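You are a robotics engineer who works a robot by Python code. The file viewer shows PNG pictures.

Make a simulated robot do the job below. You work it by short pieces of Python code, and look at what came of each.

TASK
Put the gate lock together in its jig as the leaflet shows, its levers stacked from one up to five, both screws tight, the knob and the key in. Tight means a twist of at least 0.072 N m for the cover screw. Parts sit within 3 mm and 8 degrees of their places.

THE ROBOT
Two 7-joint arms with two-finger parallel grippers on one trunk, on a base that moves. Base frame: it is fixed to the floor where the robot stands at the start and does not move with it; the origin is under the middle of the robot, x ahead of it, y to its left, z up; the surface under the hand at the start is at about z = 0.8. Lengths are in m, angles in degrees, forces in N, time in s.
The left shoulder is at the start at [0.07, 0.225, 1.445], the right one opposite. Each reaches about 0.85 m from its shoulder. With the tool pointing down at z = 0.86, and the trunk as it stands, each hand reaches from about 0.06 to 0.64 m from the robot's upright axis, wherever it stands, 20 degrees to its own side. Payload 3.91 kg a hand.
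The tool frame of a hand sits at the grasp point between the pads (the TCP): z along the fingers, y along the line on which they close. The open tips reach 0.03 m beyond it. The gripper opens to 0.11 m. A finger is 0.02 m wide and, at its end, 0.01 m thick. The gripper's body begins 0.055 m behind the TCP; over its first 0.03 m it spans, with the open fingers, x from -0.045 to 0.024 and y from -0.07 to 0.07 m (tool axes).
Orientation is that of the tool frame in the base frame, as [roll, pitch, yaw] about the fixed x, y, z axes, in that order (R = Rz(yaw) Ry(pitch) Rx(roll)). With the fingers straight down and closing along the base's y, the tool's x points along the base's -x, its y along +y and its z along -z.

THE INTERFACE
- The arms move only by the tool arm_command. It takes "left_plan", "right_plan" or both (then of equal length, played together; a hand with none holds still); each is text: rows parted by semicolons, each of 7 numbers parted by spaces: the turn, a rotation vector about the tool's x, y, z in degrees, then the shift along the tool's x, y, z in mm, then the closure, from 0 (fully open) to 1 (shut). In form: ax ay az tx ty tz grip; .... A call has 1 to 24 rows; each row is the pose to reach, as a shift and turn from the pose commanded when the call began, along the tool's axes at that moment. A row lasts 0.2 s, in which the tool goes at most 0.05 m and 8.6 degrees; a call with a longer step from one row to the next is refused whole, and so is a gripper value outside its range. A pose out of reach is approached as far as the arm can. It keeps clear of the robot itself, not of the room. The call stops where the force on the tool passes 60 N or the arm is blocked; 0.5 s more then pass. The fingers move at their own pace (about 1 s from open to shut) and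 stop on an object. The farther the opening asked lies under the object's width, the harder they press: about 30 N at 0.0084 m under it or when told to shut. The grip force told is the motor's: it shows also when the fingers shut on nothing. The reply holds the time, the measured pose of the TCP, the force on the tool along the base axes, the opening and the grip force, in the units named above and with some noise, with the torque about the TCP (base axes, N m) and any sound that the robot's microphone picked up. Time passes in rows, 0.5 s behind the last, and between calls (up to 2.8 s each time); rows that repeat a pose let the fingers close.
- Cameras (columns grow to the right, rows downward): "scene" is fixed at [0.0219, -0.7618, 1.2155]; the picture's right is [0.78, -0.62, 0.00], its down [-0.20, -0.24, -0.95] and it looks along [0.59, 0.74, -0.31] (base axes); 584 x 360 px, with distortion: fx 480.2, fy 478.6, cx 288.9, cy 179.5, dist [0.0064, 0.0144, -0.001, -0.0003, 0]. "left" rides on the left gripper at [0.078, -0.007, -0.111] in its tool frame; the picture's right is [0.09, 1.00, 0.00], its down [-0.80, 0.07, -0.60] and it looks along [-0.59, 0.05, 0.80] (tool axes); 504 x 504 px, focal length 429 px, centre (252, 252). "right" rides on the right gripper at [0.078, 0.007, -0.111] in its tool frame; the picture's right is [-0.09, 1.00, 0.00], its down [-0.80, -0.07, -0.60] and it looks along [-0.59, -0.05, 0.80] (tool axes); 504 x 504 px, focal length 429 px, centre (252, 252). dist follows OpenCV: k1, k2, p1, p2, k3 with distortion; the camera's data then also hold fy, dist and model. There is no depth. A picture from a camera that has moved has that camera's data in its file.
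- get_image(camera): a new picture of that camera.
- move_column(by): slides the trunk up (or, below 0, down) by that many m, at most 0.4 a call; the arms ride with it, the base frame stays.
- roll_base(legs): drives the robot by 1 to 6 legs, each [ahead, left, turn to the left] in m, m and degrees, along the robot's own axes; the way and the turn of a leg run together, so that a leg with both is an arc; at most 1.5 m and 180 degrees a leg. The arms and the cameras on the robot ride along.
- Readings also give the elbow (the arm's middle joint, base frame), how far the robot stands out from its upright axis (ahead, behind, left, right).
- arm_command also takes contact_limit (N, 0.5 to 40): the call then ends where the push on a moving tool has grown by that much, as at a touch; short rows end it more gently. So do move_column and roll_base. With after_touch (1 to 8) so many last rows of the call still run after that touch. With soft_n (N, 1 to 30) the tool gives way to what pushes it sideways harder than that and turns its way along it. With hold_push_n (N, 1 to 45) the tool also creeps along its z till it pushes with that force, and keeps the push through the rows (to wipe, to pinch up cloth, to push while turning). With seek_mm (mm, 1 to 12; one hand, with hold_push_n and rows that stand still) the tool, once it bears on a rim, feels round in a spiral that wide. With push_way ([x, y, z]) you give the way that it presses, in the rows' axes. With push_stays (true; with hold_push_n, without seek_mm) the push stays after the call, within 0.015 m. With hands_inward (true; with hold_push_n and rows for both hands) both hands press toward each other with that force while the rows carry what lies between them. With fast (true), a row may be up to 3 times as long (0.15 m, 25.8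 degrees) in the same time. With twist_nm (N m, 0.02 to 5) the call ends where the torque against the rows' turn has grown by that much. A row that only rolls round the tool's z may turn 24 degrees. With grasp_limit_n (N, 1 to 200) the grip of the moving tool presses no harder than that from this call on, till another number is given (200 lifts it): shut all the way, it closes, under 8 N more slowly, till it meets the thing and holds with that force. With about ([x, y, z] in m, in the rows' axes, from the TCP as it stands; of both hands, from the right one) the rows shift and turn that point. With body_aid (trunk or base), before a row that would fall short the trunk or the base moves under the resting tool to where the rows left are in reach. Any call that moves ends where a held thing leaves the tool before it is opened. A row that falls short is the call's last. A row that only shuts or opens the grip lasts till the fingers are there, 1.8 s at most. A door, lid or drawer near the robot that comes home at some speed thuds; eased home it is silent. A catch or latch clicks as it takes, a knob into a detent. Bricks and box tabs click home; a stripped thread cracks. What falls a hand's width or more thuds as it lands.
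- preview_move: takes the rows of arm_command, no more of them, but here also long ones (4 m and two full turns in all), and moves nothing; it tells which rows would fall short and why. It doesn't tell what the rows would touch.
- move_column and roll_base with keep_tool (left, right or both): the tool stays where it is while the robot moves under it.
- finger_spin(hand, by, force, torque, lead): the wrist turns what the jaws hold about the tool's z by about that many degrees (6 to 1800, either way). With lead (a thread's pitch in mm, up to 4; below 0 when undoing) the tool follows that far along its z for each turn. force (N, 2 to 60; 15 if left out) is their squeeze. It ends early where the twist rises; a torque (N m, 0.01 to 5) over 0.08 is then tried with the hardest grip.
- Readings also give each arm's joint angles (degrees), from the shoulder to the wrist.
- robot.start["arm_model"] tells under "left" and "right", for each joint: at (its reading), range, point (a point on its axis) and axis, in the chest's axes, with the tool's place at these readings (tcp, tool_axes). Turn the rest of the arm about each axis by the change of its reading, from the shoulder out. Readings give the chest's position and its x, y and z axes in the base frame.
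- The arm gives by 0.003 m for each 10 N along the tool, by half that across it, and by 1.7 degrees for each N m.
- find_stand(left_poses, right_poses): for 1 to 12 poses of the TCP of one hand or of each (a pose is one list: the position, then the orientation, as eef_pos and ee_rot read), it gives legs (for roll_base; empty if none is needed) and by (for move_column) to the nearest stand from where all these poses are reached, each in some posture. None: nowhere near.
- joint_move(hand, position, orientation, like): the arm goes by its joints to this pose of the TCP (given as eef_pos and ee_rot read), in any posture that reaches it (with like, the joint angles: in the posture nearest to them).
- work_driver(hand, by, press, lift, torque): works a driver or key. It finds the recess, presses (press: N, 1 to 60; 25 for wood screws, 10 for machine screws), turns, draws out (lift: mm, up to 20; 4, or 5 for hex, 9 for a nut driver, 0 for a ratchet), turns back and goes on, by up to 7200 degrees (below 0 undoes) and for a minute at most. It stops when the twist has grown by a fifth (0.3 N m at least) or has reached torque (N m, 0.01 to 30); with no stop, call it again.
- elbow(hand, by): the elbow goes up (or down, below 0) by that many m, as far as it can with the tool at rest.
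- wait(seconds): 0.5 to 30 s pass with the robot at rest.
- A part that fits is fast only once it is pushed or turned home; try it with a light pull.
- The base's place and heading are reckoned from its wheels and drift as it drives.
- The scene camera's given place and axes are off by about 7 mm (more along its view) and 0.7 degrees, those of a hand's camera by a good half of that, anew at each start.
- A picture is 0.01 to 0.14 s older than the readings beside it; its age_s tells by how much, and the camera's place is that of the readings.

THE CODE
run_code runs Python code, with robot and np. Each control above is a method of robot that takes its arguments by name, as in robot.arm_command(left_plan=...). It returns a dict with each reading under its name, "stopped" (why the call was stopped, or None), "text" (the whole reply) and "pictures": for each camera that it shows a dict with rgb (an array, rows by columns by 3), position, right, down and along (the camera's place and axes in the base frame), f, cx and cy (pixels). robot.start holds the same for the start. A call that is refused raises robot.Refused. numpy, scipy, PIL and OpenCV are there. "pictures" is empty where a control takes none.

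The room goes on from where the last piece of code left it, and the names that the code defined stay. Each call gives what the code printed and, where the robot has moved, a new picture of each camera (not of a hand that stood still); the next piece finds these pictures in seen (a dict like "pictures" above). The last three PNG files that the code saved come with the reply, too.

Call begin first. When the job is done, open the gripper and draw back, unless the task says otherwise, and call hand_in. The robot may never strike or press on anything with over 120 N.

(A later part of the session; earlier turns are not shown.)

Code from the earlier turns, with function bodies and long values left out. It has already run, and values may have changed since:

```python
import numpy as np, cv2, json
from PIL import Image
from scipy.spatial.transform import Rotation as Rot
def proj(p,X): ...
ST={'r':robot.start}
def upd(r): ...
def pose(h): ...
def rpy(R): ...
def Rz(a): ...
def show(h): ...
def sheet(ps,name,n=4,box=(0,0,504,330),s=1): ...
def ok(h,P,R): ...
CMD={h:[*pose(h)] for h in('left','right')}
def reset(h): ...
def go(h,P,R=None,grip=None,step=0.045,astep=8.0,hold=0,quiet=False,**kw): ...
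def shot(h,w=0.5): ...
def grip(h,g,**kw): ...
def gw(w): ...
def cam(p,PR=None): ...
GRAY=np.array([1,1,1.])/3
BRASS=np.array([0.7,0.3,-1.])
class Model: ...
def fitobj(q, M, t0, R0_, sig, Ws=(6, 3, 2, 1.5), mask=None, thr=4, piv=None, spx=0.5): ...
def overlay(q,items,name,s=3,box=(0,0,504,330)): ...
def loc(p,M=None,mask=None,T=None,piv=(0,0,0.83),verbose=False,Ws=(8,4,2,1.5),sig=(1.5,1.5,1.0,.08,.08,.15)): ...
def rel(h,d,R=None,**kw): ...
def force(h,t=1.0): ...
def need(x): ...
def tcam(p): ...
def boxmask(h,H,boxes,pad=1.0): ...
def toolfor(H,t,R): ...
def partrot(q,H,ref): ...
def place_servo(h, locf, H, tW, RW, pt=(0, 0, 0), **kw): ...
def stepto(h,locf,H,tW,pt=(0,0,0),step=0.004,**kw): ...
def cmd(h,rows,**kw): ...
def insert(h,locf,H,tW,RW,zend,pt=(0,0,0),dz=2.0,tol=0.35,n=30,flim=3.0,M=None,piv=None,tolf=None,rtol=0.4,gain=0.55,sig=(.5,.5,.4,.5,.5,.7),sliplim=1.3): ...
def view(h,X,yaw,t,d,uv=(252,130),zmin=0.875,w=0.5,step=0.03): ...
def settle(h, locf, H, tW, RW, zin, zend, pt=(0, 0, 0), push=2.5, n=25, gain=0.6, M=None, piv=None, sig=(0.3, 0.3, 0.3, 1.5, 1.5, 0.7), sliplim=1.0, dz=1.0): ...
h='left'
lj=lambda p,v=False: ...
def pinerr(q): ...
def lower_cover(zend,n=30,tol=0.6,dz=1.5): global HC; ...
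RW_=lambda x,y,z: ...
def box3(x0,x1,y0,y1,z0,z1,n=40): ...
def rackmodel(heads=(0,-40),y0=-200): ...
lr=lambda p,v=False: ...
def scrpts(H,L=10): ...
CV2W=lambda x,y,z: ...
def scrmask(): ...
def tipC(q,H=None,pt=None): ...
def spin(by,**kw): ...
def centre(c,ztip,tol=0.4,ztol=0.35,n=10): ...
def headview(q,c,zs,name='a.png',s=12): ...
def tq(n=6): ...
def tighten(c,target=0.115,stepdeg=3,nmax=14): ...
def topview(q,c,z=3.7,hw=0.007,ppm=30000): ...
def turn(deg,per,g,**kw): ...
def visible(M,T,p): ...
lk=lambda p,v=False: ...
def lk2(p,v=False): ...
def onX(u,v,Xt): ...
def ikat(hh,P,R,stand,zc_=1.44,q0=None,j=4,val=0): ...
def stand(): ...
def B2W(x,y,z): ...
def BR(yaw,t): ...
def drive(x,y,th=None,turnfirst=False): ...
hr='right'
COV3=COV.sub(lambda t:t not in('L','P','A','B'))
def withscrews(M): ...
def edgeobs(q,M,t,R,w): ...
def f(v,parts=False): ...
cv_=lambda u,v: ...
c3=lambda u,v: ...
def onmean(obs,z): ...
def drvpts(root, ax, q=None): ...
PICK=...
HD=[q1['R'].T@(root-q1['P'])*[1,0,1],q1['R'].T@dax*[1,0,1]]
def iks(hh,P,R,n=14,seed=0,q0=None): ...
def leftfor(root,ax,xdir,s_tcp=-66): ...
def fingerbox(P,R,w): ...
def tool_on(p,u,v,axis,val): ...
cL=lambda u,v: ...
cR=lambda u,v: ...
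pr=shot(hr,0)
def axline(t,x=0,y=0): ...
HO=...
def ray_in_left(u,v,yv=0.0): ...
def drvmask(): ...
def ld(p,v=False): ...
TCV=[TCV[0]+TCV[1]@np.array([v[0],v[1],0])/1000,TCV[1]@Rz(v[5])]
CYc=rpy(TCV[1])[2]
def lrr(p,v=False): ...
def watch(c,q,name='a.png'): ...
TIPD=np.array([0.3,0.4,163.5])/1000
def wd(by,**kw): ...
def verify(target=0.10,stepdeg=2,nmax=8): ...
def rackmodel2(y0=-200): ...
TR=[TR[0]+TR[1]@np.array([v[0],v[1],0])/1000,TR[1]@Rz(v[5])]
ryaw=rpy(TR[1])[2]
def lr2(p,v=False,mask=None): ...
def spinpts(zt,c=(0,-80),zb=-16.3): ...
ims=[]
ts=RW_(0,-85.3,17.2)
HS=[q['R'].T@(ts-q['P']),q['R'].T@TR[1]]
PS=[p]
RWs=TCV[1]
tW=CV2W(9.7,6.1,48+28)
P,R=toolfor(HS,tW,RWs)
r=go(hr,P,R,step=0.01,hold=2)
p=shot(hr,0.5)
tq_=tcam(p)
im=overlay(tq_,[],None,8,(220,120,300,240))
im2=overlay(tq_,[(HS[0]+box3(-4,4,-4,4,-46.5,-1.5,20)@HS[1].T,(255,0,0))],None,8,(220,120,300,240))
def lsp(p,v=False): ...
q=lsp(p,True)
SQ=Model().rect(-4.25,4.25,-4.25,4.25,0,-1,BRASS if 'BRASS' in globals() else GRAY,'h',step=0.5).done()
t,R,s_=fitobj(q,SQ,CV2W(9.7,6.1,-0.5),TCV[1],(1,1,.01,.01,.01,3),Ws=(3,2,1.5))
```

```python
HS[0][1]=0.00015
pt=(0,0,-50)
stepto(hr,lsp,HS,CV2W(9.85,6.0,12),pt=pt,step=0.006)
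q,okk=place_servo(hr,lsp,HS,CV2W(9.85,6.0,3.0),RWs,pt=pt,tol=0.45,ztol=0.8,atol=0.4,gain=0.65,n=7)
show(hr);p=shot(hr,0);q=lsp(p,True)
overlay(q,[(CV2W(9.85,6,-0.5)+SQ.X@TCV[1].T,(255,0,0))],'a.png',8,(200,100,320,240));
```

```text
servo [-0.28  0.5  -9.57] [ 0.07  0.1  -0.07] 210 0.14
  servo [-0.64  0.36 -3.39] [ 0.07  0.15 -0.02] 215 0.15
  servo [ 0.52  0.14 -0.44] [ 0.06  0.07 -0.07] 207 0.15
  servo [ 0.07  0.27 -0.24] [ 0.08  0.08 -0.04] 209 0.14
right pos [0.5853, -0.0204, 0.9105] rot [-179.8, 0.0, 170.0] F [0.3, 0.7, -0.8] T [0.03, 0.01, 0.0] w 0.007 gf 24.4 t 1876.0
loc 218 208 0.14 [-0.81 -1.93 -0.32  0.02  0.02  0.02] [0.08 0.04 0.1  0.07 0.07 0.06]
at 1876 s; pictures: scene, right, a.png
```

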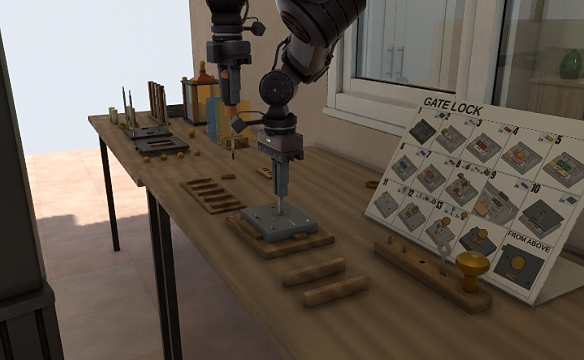

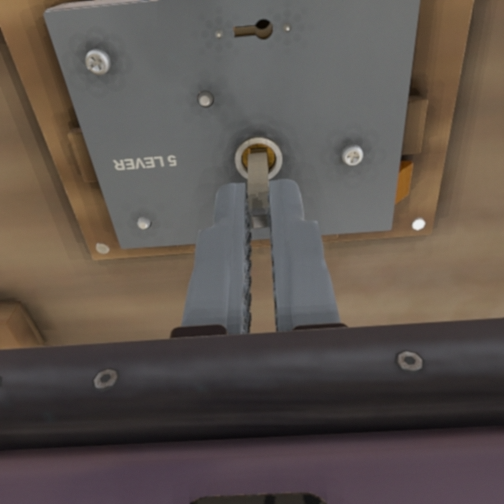

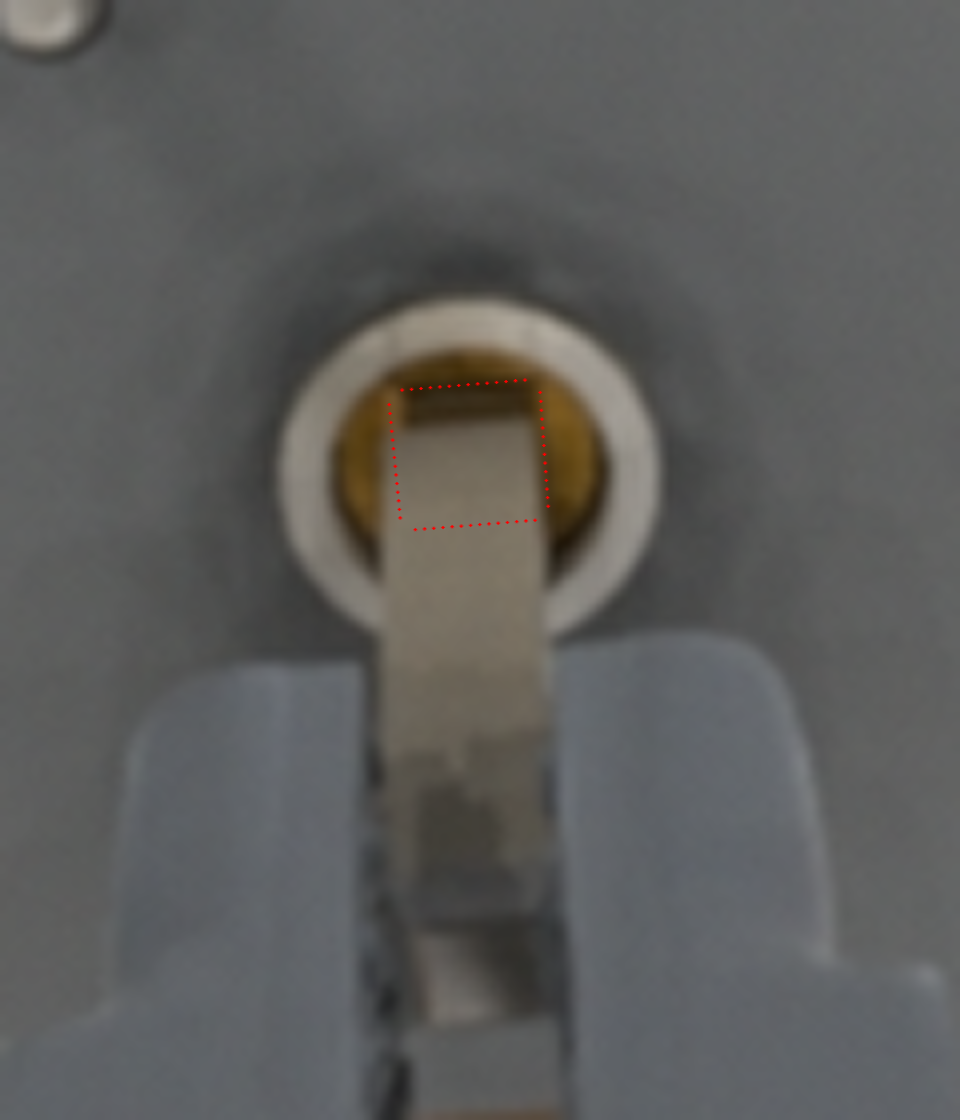

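```python
q,why=insert(hr,lsp,HS,CV2W(9.85,5.95,0),RWs,0.8379-0.008,pt=pt,dz=1.8,tol=0.5,n=14,flim=3.0);print(why);show(hr)
p=shot(hr,0);q=lsp(p,True)
overlay(q,[(CV2W(9.85,6,-0.5)+SQ.X@TCV[1].T,(255,0,0))],'a.png',8,(200,100,320,240));
```

```text
z 0.8411 e [0.02 0.23] rv [ 0.08  0.08 -0.04] F [ 0.2 -0.1 -0.4] slip [0. 0. 0.]
  z 0.8401 e [-0.21 -0.81] rv [ 0.06  0.12 -0.05] F [ 0.  -0.1 -0.3] slip [0. 0. 0.]
  z 0.8398 e [ 0.5  -0.06] rv [ 0.11  0.11 -0.04] F [ 0.1  0.  -0.1] slip [0. 0. 0.]
  z 0.8398 e [ 0.42 -0.1 ] rv [ 0.11  0.12 -0.03] F [-0.   0.  -0.3] slip [0. 0. 0.]
  z 0.8387 e [-0.78  0.04] rv [ 0.07  0.14 -0.04] F [ 0.  -0.1 -0.2] slip [0. 0. 0.]
  z 0.8385 e [-0.2 -0.6] rv [ 0.06  0.17 -0.03] F [ 0.3 -0.2 -0.3] slip [0. 0. 0.]
  z 0.8385 e [-0.26 -0.62] rv [ 0.06  0.17 -0.04] F [ 0.3 -0.  -0.4] slip [0. 0. 0.]
  z 0.8381 e [0.17 0.87] rv [ 0.12  0.09 -0.01] F [ 0.2 -0.1 -0.5] slip [0. 0. 0.]
  z 0.8377 e [ 0.22 -0.01] rv [0.16 0.13 0.01] F [ 0.4 -0.2 -0.2] slip [0. 0. 0.]
  z 0.8367 e [-0.1  -0.43] rv [ 0.06  0.1  -0.04] F [ 0.2  0.2 -0.2] slip [0. 0. 0.]
  z 0.8343 e [ 0.64 -0.35] rv [ 0.13  0.14 -0.03] F [-0.  -0.6  0.1] slip [0. 0. 0.]
  z 0.8341 e [-0.58 -0.17] rv [ 0.06  0.13 -0.05] F [ 0.1 -0.5 -0.3] slip [0. 0. 0.]
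  z 0.8339 e [0.36 0.03] rv [ 0.08  0.1  -0.02] F [-0.1  0.5 -0.1] slip [0. 0. 0.]
  z 0.8327 e [0.56 0.58] rv [ 0.09  0.08 -0.03] F [0.2 0.  0.1] slip [0. 0. 0.]
n
right pos [0.5849, -0.0203, 0.9026] rot [-179.8, 0.0, 169.9] F [0.8, 0.4, 0.1] T [0.01, 0.0, 0.01] w 0.007 gf 23.6 t 1890.9
loc 202 195 0.16 [-0.92 -1.26 -0.79  0.01  0.    0.06] [0.08 0.04 0.09 0.07 0.07 0.06]
at 1891 s; pictures: scene, right, a.png
```

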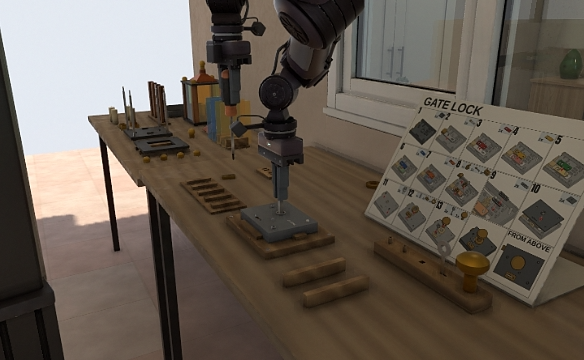

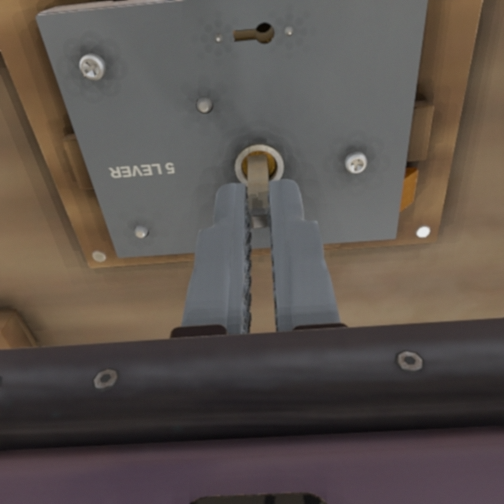

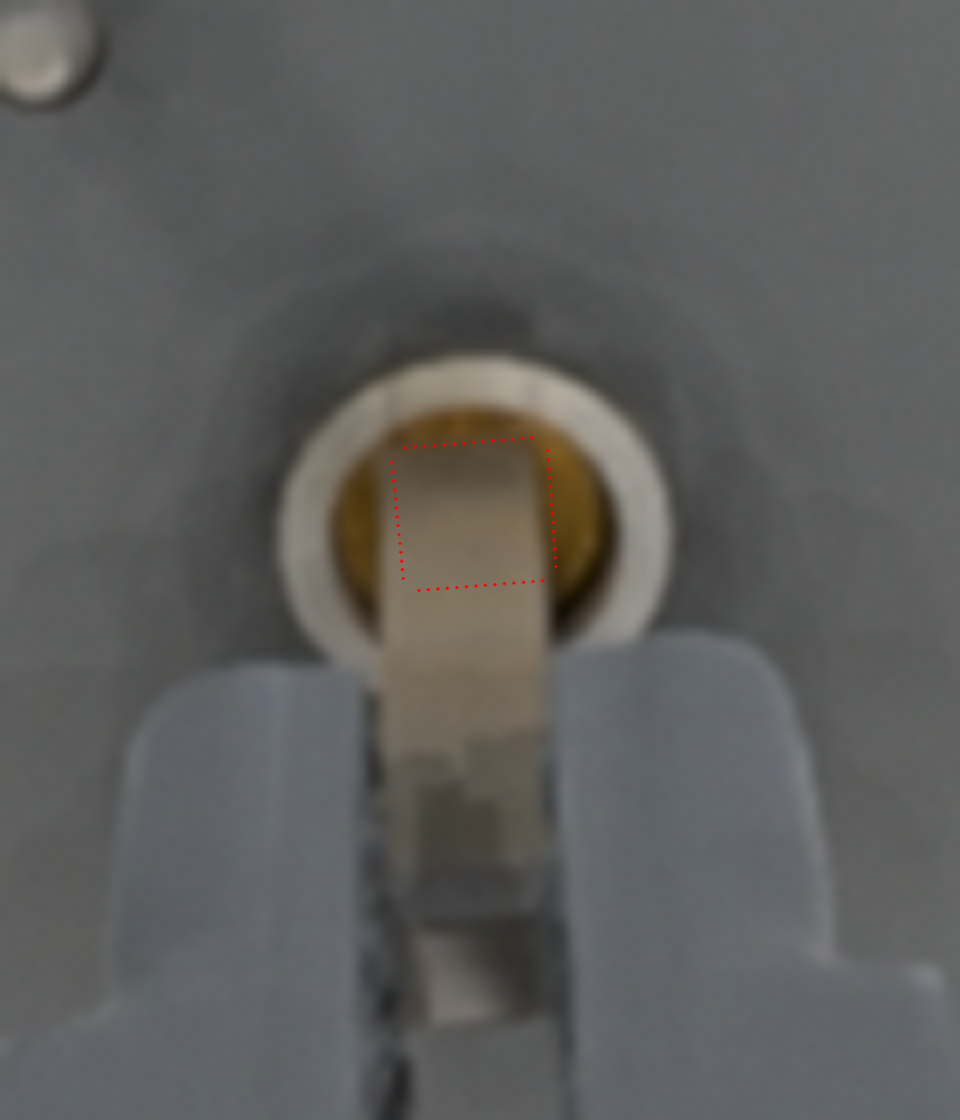

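```python
q,why=settle(hr,lsp,HS,CV2W(9.85,5.95,0),RWs,0.8215,0.812,pt=pt,push=3.5,n=22,gain=0.5,dz=1.8);print(why);show(hr)
p=shot(hr,0);q=lsp(p,True)
overlay(q,[(CV2W(9.85,6,-0.5)+SQ.X@TCV[1].T,(255,0,0))],'a.png',8,(200,100,320,240));
```

```text
z 0.8335 e [0.14 0.45] F [ 0.1 -0.3 -0.2] slip [0. 0. 0.]
  z 0.8317 e [-0.29 -0.12] F [-0.  -0.1 -0.3] slip [0. 0. 0.]
  z 0.8286 e [-0.68  0.4 ] F [-0.1 -0.  -0.3] slip [0. 0. 0.]
  z 0.8278 e [-0.08  0.79] F [ 0.   0.6 -0.5] slip [0. 0. 0.]
  z 0.8263 e [-0.19  0.98] F [ 0.   1.  -0.1] slip [0. 0. 0.]
  z 0.8241 e [-0.52  0.89] F [ 0.2  0.2 -0.5] slip [0. 0. 0.]
  z 0.8222 e [-0.51 -0.25] F [-0.3 -0.4 -0.5] slip [0. 0. 0.]
  z 0.8202 e [ 0.72 -0.68] F [ 0.1  0.2 -0.1] slip [0. 0. 0.]
  z 0.8201 e [ 0.49 -0.79] F [-0.7 -0.5  2.9] slip [0. 0. 0.]
seated
right pos [0.5848, -0.0189, 0.8885] rot [-179.7, -0.1, 170.0] F [-0.9, -0.3, 2.9] T [-0.01, 0.09, -0.01] w 0.007 gf 23.7 t 1901.1
loc 175 175 0.1 [-0.8  -2.   -0.07 -0.    0.03  0.11] [0.08 0.04 0.08 0.07 0.06 0.05]
at 1901 s; pictures: scene, right, a.png
```

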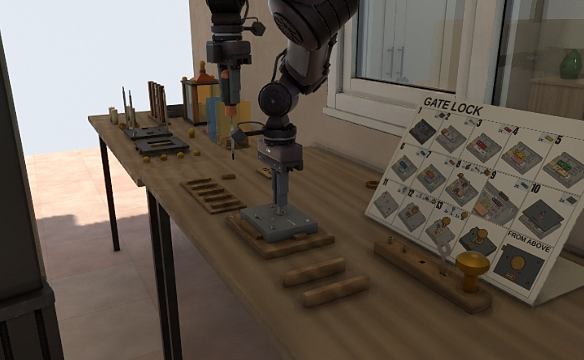

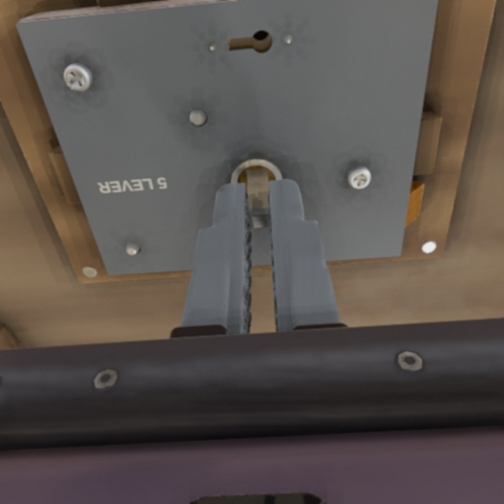

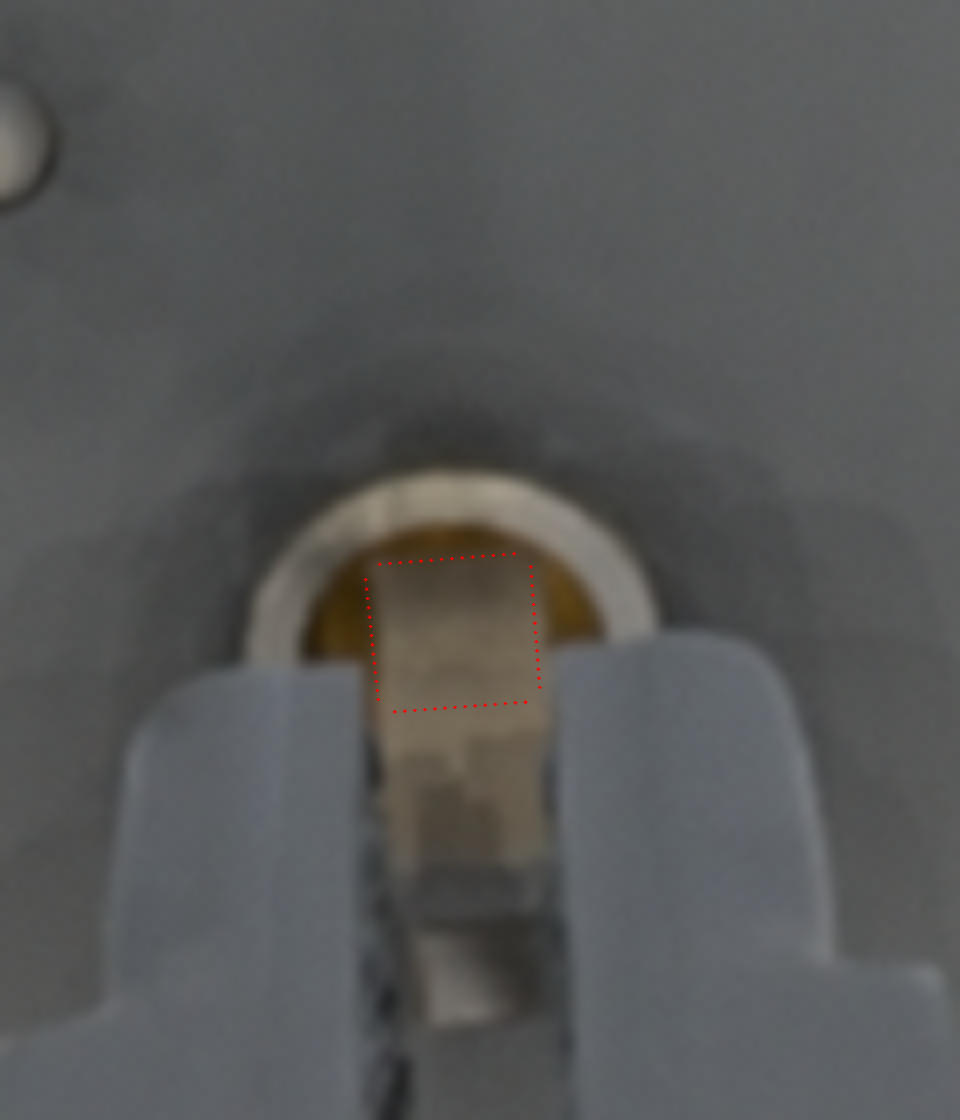

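```python
def zpt(h,lf,H,pt):
    q=lf(shot(h,0));X=q['P']+q['R']@(H[0]+H[1]@(np.array(pt)/1000));return (TCV[1].T@(X-TCV[0]))*1000
rel(hr,Rz(CYc)@np.array([0.3,-0.5,0]),hold=2);print(zpt(hr,lsp,HS,pt))
r=cmd(hr,[[0,0,0,0,0,0,1.0]]*6,hold_push_n=8);show(hr);print(zpt(hr,lsp,HS,pt))
p=shot(hr,0);q=lsp(p,True)
overlay(q,[(CV2W(9.85,6,-0.5)+SQ.X@TCV[1].T,(255,0,0))],'a.png',8,(200,100,320,240));
```

```text
[  9.9402   6.4006 -17.7845]
right pos [0.5851, -0.0188, 0.8892] rot [-179.8, 0.0, 170.0] F [-0.9, 0.0, 7.2] T [-0.09, 0.06, 0.01] w 0.007 gf 23.6 t 1903.2
[  9.9892   6.4666 -17.826 ]
loc 174 174 0.12 [-1.3  -1.31 -0.34 -0.    0.02  0.08] [0.08 0.04 0.08 0.07 0.06 0.05]
at 1903 s; pictures: scene, a.png
```

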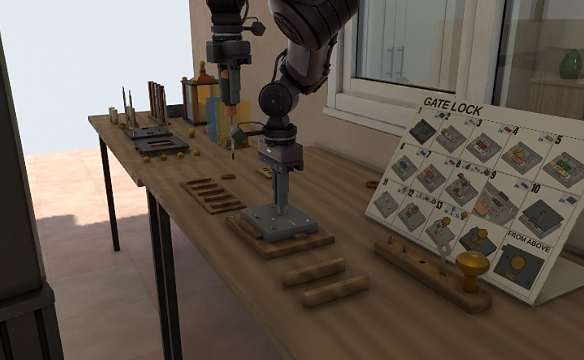

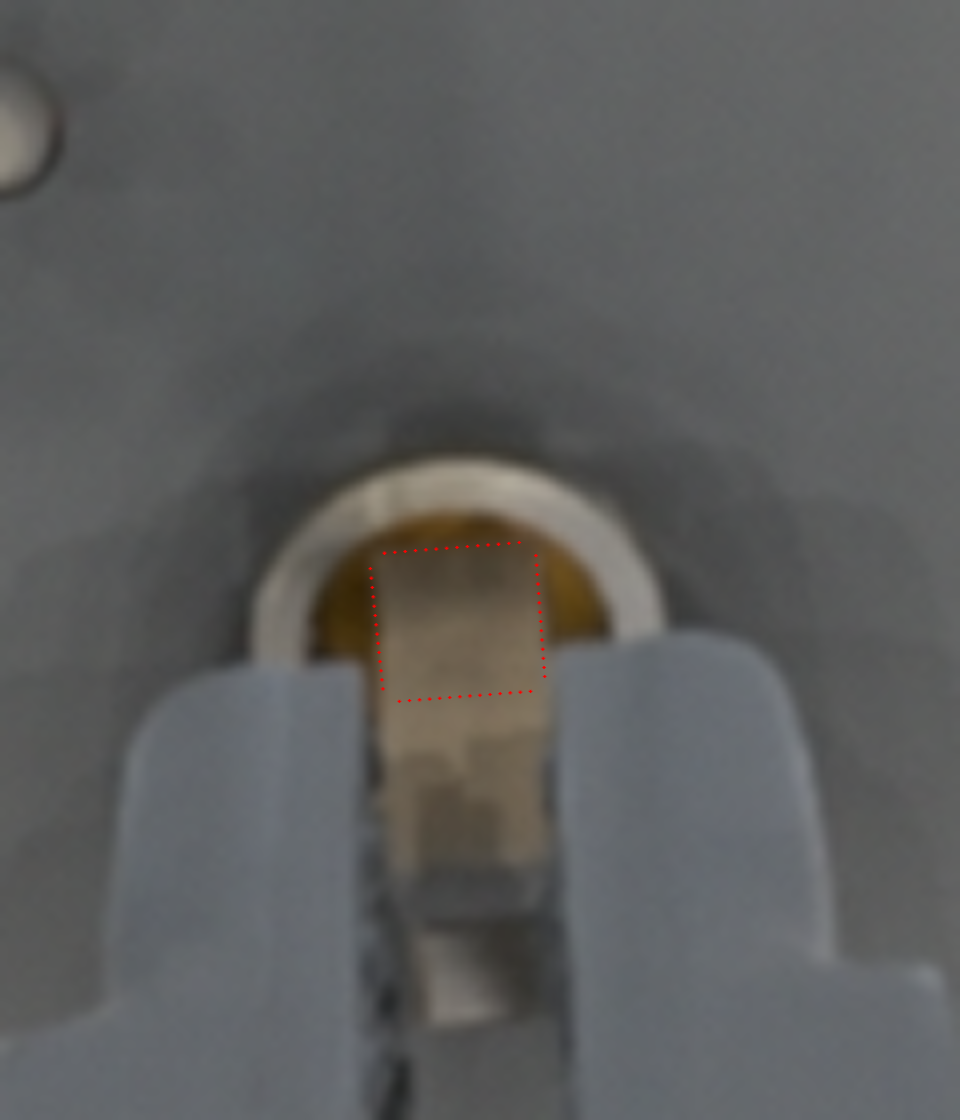

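```python
reset(hr);rel(hr,(0,0,0.3),hold=1);grip(hr,gw(0.02),grasp_limit_n=200);print(force(hr,0.5))
rel(hr,(0,0,45),step=0.01);grip(hr,gw(0.08))
PV=[]
for yaw,t,d in ((CYc,0,0.20),(CYc+35,12,0.19)):
    p=view(hr,CV2W(0,6,10),yaw,t,d,uv=(252,140),zmin=0.92)
    if p is not None:PV.append(p)
ims=[]
for p in PV:
    q=lrr(p,True);u,v=proj(q,CV2W(10,6,15)).astype(int)
    ims.append(overlay(q,[(TCV[0]+spinpts(32.2,(9.85,6.0),0)@TCV[1].T,(255,0,0))],None,7,(u-60,v-60,u+60,v+60)))
Image.fromarray(np.hstack(ims)).save('a.png')
```

```text
[-0.3  0.5 -0.3]
Traceback (most recent call last):
  File "code217", line 5, in <module>
    p=view(hr,CV2W(0,6,10),yaw,t,d,uv=(252,140),zmin=0.92)
  File "code71", line 6, in view
    assert P[2]>zmin,P
           ^^^^^^^^^
AssertionError: [ 0.57   -0.0207  0.9135]
at 1909 s; pictures: scene, right
```

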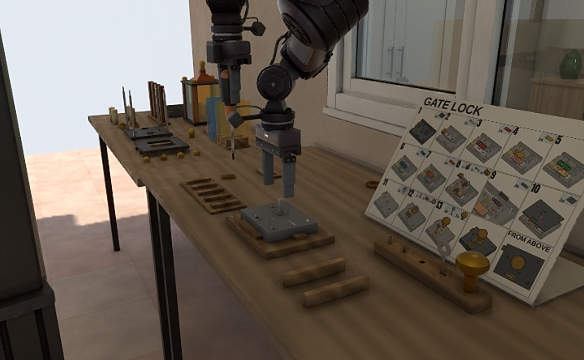

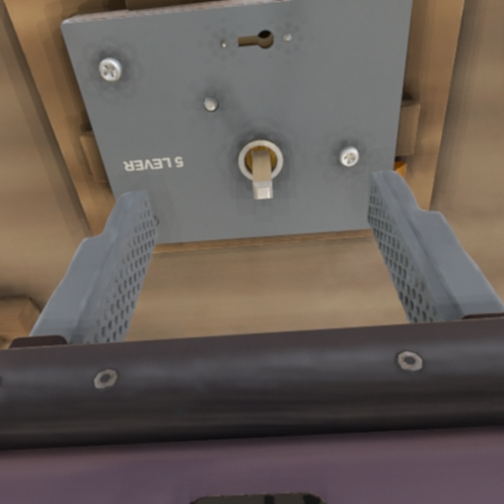

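```python
p=shot(hr,0);q=lrr(p,True);u,v=proj(q,CV2W(10,6,15)).astype(int)
overlay(q,[(TCV[0]+spinpts(32.2,(9.85,6.0),0)@TCV[1].T,(255,0,0))],'b.png',7,(u-60,v-60,u+60,v+60))
for k,v in HO.items():
    if k not in('pl','pr'): print(k,v if np.shape(v)!=(3,3) else rpy(v))
pl=shot(h,0)
sheet([HO['pl'],HO['pr'],pl,PICK['pic']],'a.png',n=2,box=(0,0,504,400),s=1.5)
print(HD,TIPD,PICK.keys())
```

```text
loc 221 212 0.11 [-1.53 -2.7   0.3  -0.    0.01  0.08] [0.08 0.04 0.12 0.07 0.07 0.08]
Pl [ 0.6074 -0.1361  1.0377]
Rl [138.2  -0.1   1.3]
Pr [ 0.6092 -0.1825  1.0196]
Rr [179.7 -44.7  91.3]
stand [ 0.1671 -0.12    0.9   ]
ql [52.5, 35.9, -79.4, 94.0, -46.5, -1.7, -47.0]
qr [80.1, 44.3, -122.6, 96.7, -16.6, 17.4, -127.9]
[array([-0.016 ,  0.    ,  0.0221]), array([-0.9992, -0.    ,  0.0407])] [0.0003 0.0004 0.1635] dict_keys(['P', 'R', 'stand', 'chest', 'q', 'pic'])
at 1909 s; pictures: b.png, a.png
```

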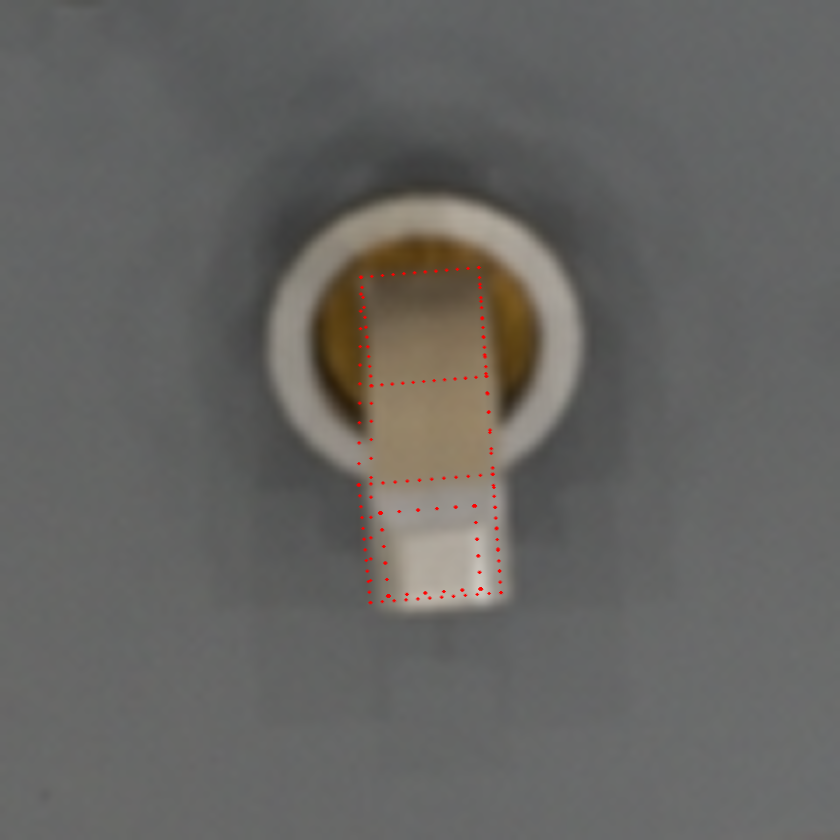

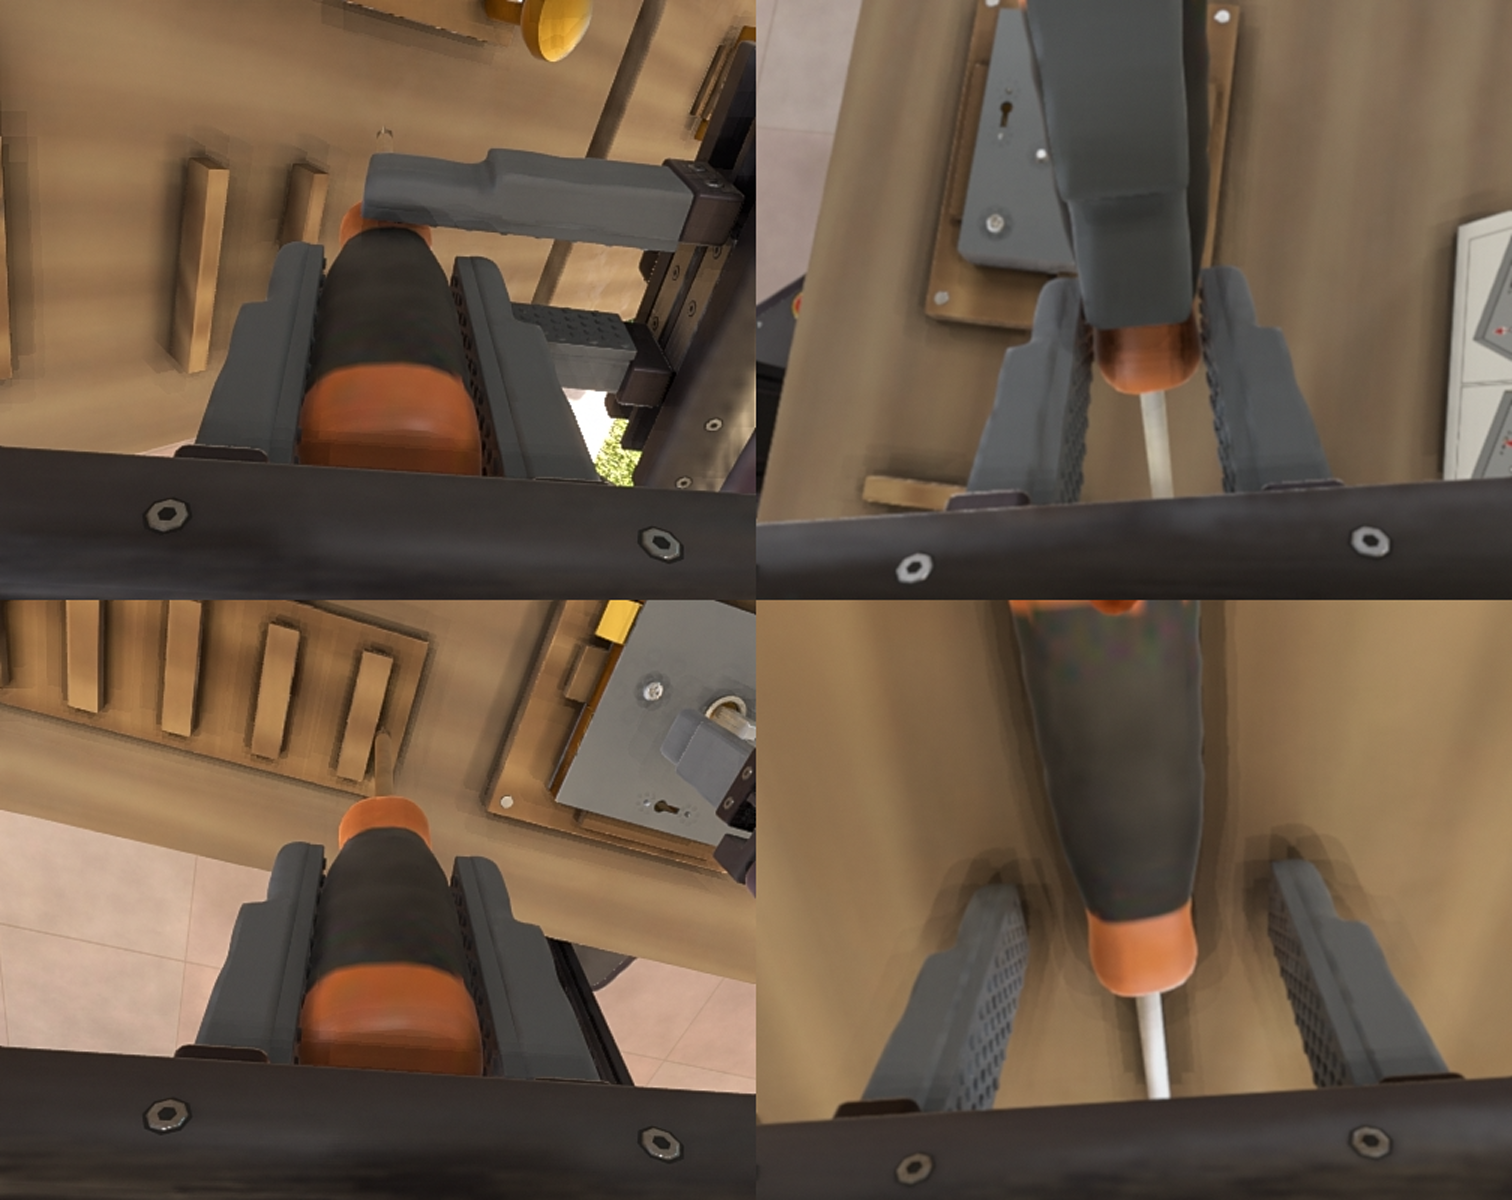

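```python
def mv(hh,P,R,step=0.03,hold=1):
    need(ok(hh,P,R));r=go(hh,P,R,step=step,hold=hold,quiet=True);need(not r['stopped'] and not r['short']);a=ST['all'];print(hh,a[hh+'_eef_pos'],a[hh+'_joint angles'],a[hh+'_wrist_force']);return r
rel(hr,(0,0,60),step=0.02,hold=0)
mv(hr,np.array([0.56,-0.28,1.06]),BR(50,0))
mv(hr,np.array([0.56,-0.30,1.07]),BR(130,0))
mv(hr,np.array([0.58,-0.30,1.08]),BR(200,0))
```

```text
right [0.5594, -0.2789, 1.0533] [86.4, 43.2, -110.6, 113.0, -69.3, -11.4, 108.1] [-0.1, -0.4, -0.5]
right [0.5585, -0.3015, 1.0647] [92.8, 45.9, -117.9, 114.9, -65.2, -8.7, 26.2] [1.1, -0.6, 0.0]
right [0.5778, -0.302, 1.0762] [101.3, 42.1, -125.1, 113.0, -61.3, -2.5, -42.6] [-1.2, 0.1, -0.5]
at 1919 s; pictures: scene, right
```

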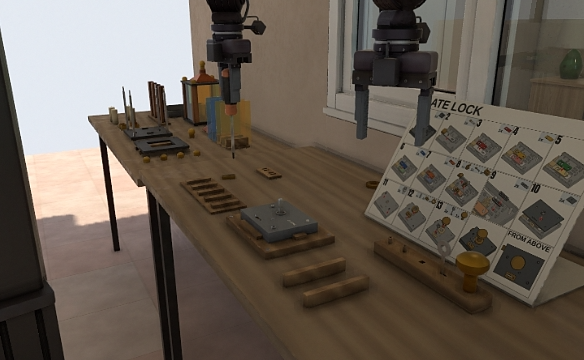

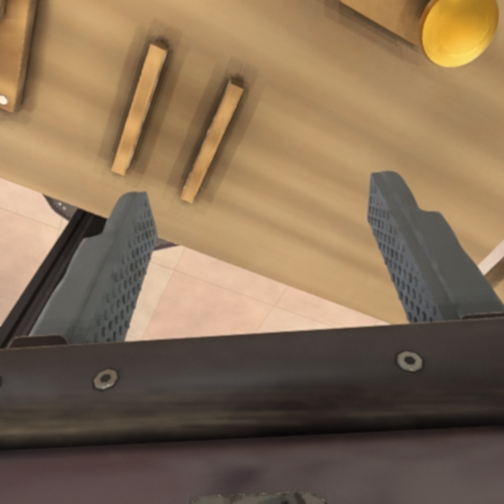

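```python
zr=HO['Rr'][:,2]
mv(hr,np.array([0.60,-0.30,1.09]),BR(265,-20))
mv(hr,HO['Pr']-0.11*zr,HO['Rr']);grip(hr,gw(0.055))
mv(h,np.array([0.60,0.02,1.08]),Rot.from_euler('xyz',[160,0,1],degrees=True).as_matrix())
mv(h,HO['Pl']+[0,0.03,0.01],HO['Rl'],step=0.02)
mv(h,HO['Pl'],HO['Rl'],step=0.01,hold=2)
pl=shot(h,0.3);pr=shot(hr,0);sheet([pl,pr],'a.png',n=2,box=(0,0,504,400),s=1.8)
```

```text
right [0.5986, -0.3005, 1.0857] [99.8, 56.5, -125.0, 111.6, -46.2, 6.3, -122.5] [0.4, 0.1, 0.1]
right [0.6095, -0.2611, 1.0942] [90.2, 60.6, -121.2, 105.3, -27.8, 24.7, -132.8] [0.4, 0.0, -0.9]
left [0.5967, 0.0213, 1.0777] [85.4, 51.1, -107.2, 108.0, -54.5, 2.0, -35.3] [0.5, 0.2, -0.2]
left [0.6043, -0.1051, 1.0459] [70.9, 41.3, -103.5, 99.3, -31.9, 6.5, -37.4] [-0.1, -0.2, -0.3]
left [0.6057, -0.1367, 1.0363] [69.2, 36.0, -103.0, 96.3, -31.2, 4.2, -36.2] [0.5, 0.2, -0.9]
Traceback (most recent call last):
  File "code220", line 7, in <module>
    pl=shot(h,0.3);pr=shot(hr,0);sheet([pl,pr],'a.png',n=2,box=(0,0,504,400),s=1.8)
  File "code26", line 43, in shot
    if w: upd(robot.wait(seconds=w));note(h)
              ~~~~~~~~~~^^^^^^^^^^^
Refused: 0.3 is not a number from 0.5 to 30
at 1929 s; pictures: scene, right, left
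```

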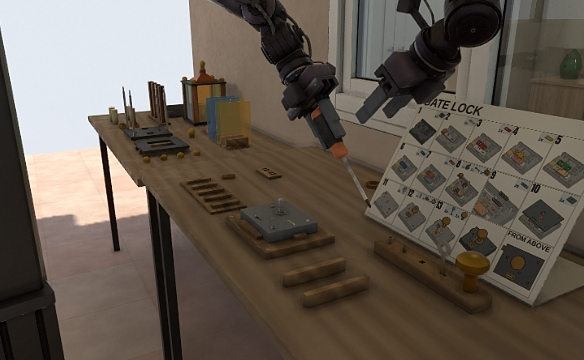

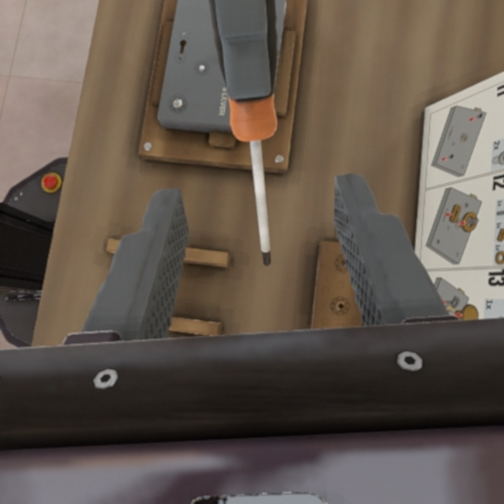

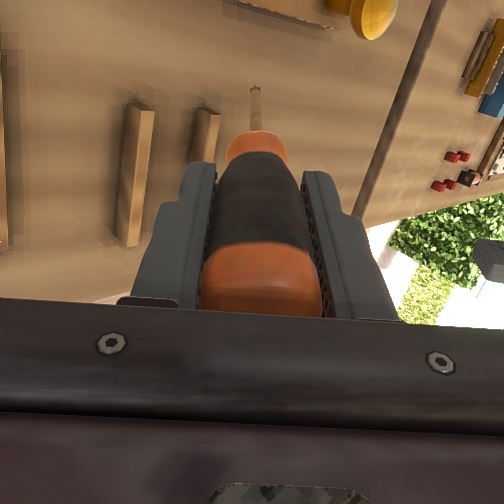

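```python
r=go(hr,HO['Pr']-0.03*zr,HO['Rr'],step=0.012,hold=2,contact_limit=5);need(not r['stopped'])
pl=shot(h,0.5);pr=shot(hr,0)
Pl,Rl=pose(h);root=Pl+Rl@np.array([0.0,0,0.062]);ax=Rl[:,2]
Pr,Rr=pose(hr);print(Rr.T@(root-Pr)*1000,Rr.T@ax)
q=cam(pr);im1=overlay(q,[(drvpts(root,ax,q),(0,255,0))],None,2,(0,0,504,400));im2=overlay(cam(pl),[],None,2,(100,0,504,400))
Image.fromarray(np.hstack([im1,im2])).save('a.png')
```

```text
right pos [0.6096, -0.2055, 1.0365] rot [179.5, -45.0, 91.4] F [-0.2, 0.1, -0.3] T [-0.01, -0.02, 0.01] w 0.0546 gf 0.1 t 1933.1
[-13.4726  -2.7452  52.2541] [-0.9983  0.0033  0.0576]
at 1934 s; pictures: scene, right, a.png
```

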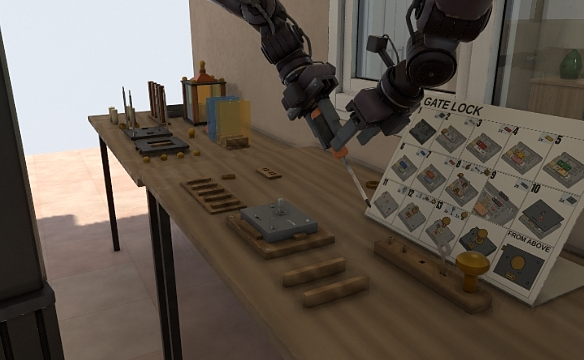

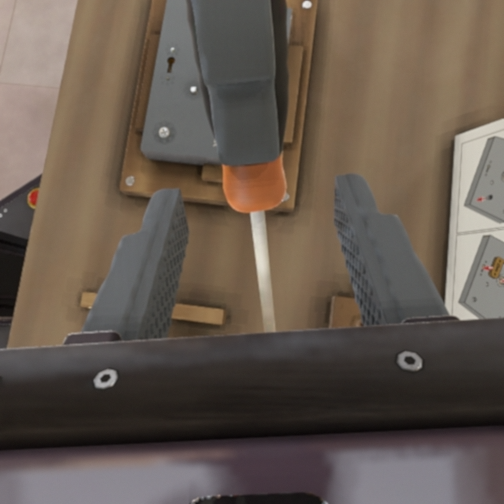

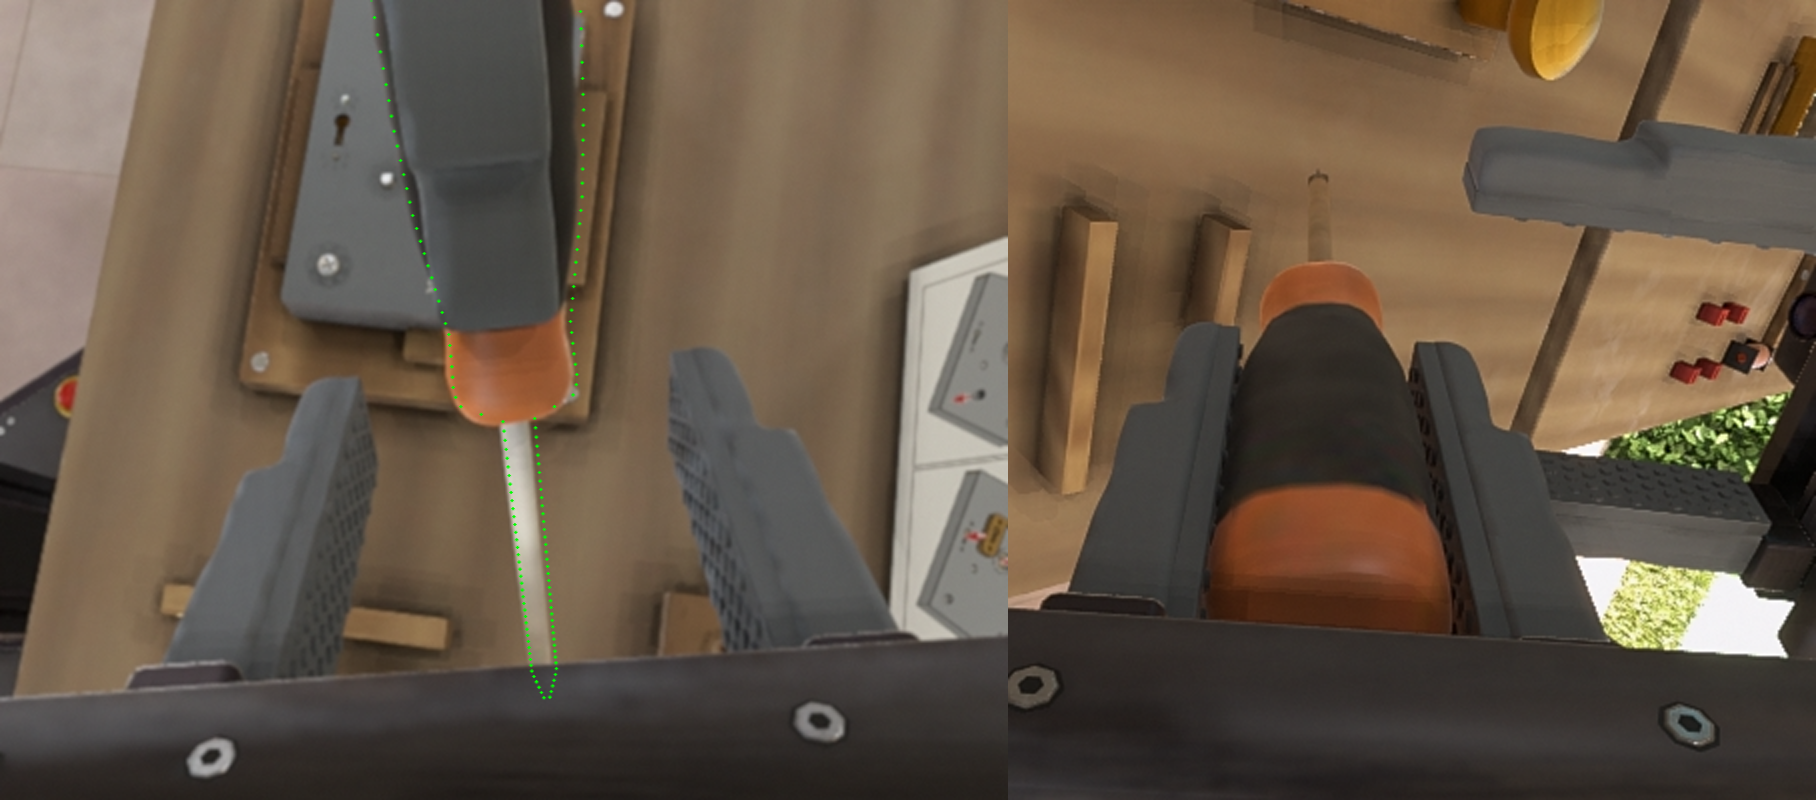

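```python
Rr=CMD[hr][1];r=rel(hr,Rr@np.array([0.5,-3.7,30]),step=0.008,hold=2,contact_limit=5);need(not r['stopped']);show(hr)
pl=shot(h,0.5);pr=shot(hr,0)
sheet([HO['pl'],HO['pr'],pl,pr],'a.png',n=2,box=(120,60,400,340),s=2.5)
```

```text
right pos [0.6034, -0.1834, 1.0149] rot [179.5, -45.0, 91.4] F [-0.1, 0.1, 0.3] T [-0.07, 0.01, -0.01] w 0.0546 gf 0.1 t 1935.5
at 1936 s; pictures: scene, right, a.png
```

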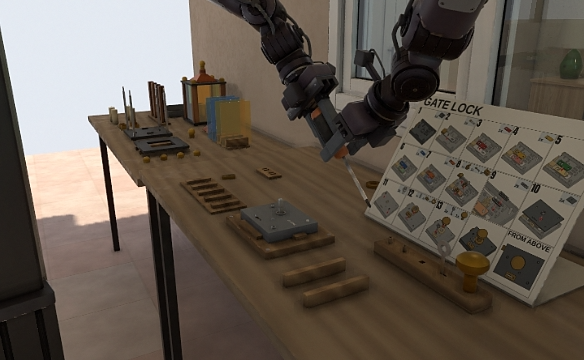

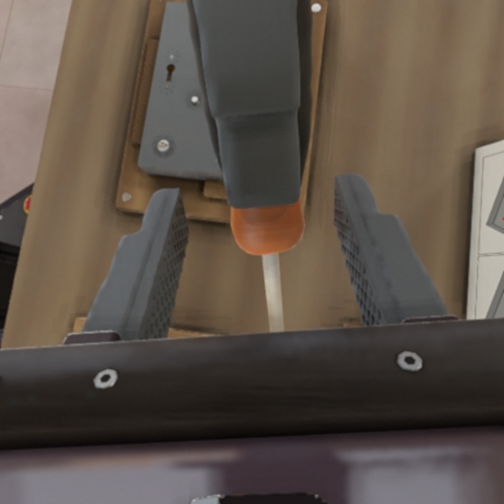

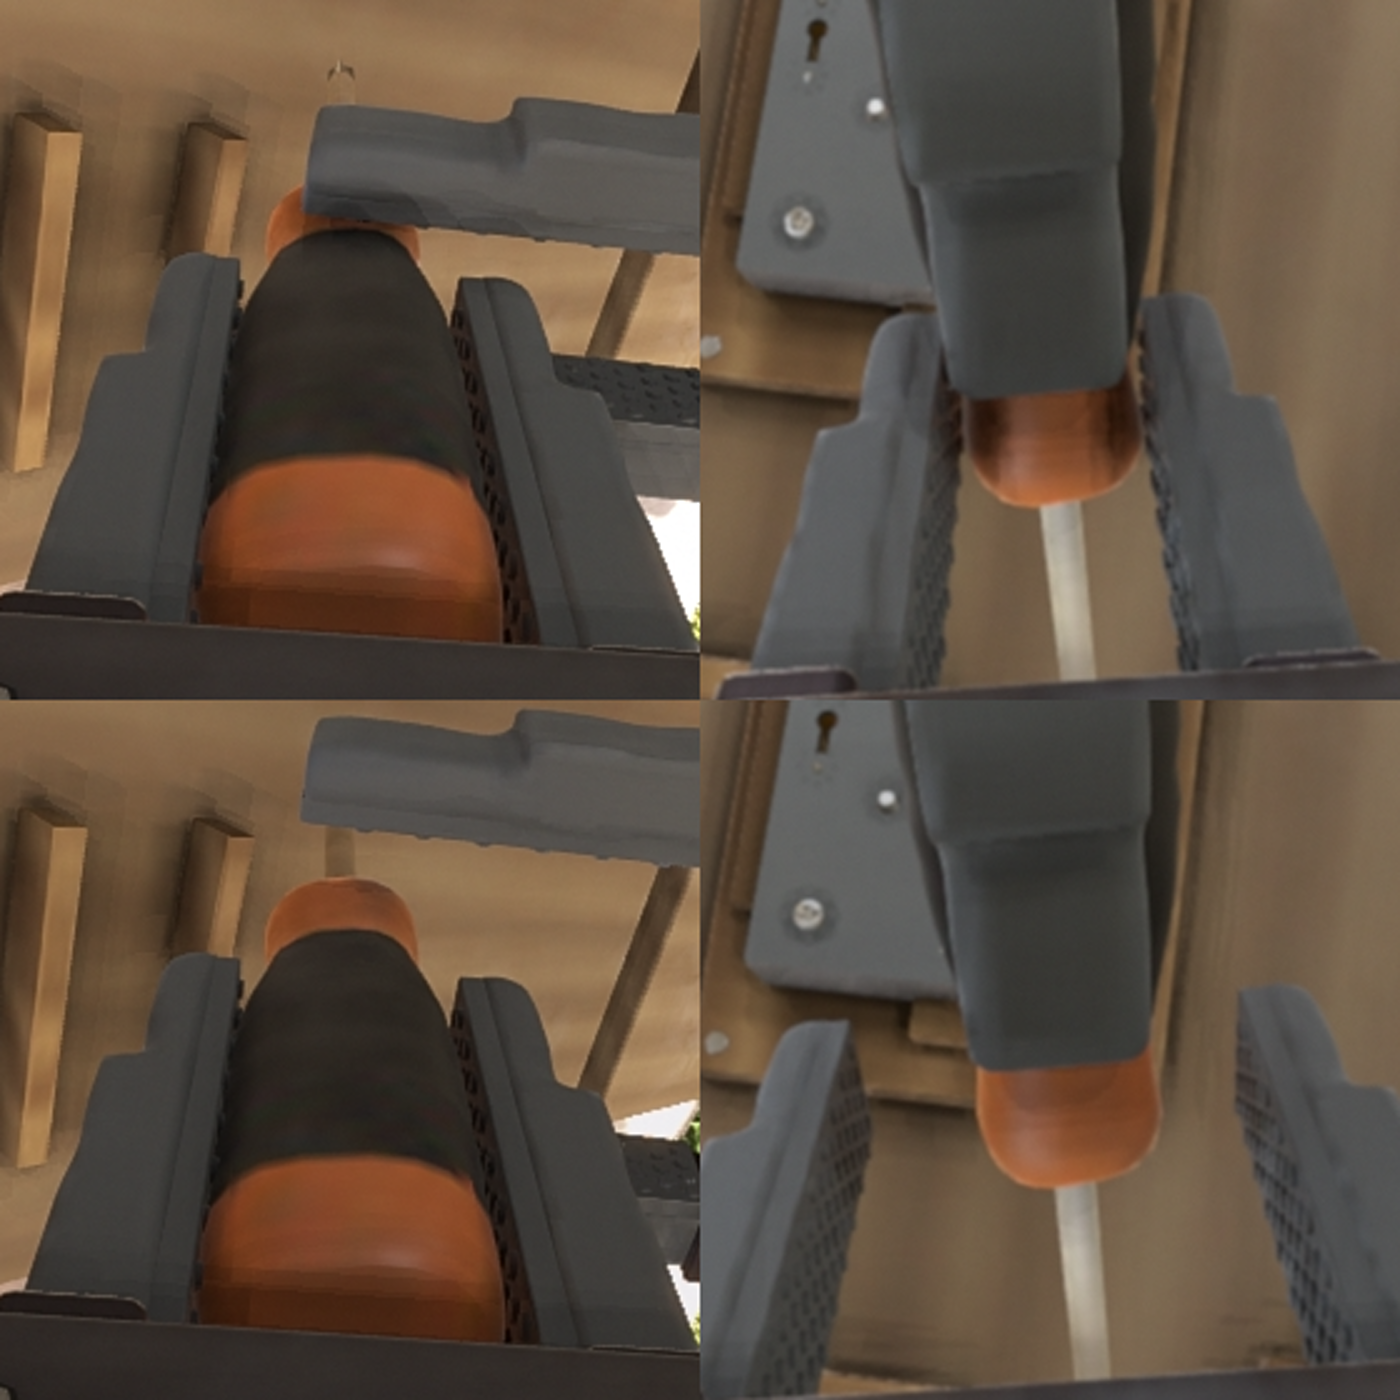

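```python
r=rel(hr,Rr@np.array([2.5,2.2,0]),step=0.008,hold=2,contact_limit=5);need(not r['stopped'])
pr0=shot(hr,0)
grip(hr,gw(0.034));grip(hr,1.0);upd(robot.wait(seconds=0.6));show(hr);show(h)
pl=shot(h,0);pr=shot(hr,0)
sheet([HO['pl'],HO['pr'],pl,pr],'a.png',n=2,box=(120,60,400,340),s=2.5)
```

```text
right pos [0.6069, -0.182, 1.0169] rot [179.6, -45.0, 91.2] F [-1.0, -0.6, -1.1] T [-0.02, -0.01, 0.03] w 0.0264 gf 30.1 t 1939.0
left pos [0.6062, -0.1365, 1.0363] rot [138.2, -0.4, 1.5] F [2.1, 0.4, -0.3] T [0.02, -0.02, 0.07] w 0.0291 gf 30.2 t 1939.0
at 1939 s; pictures: scene, right, a.png
```

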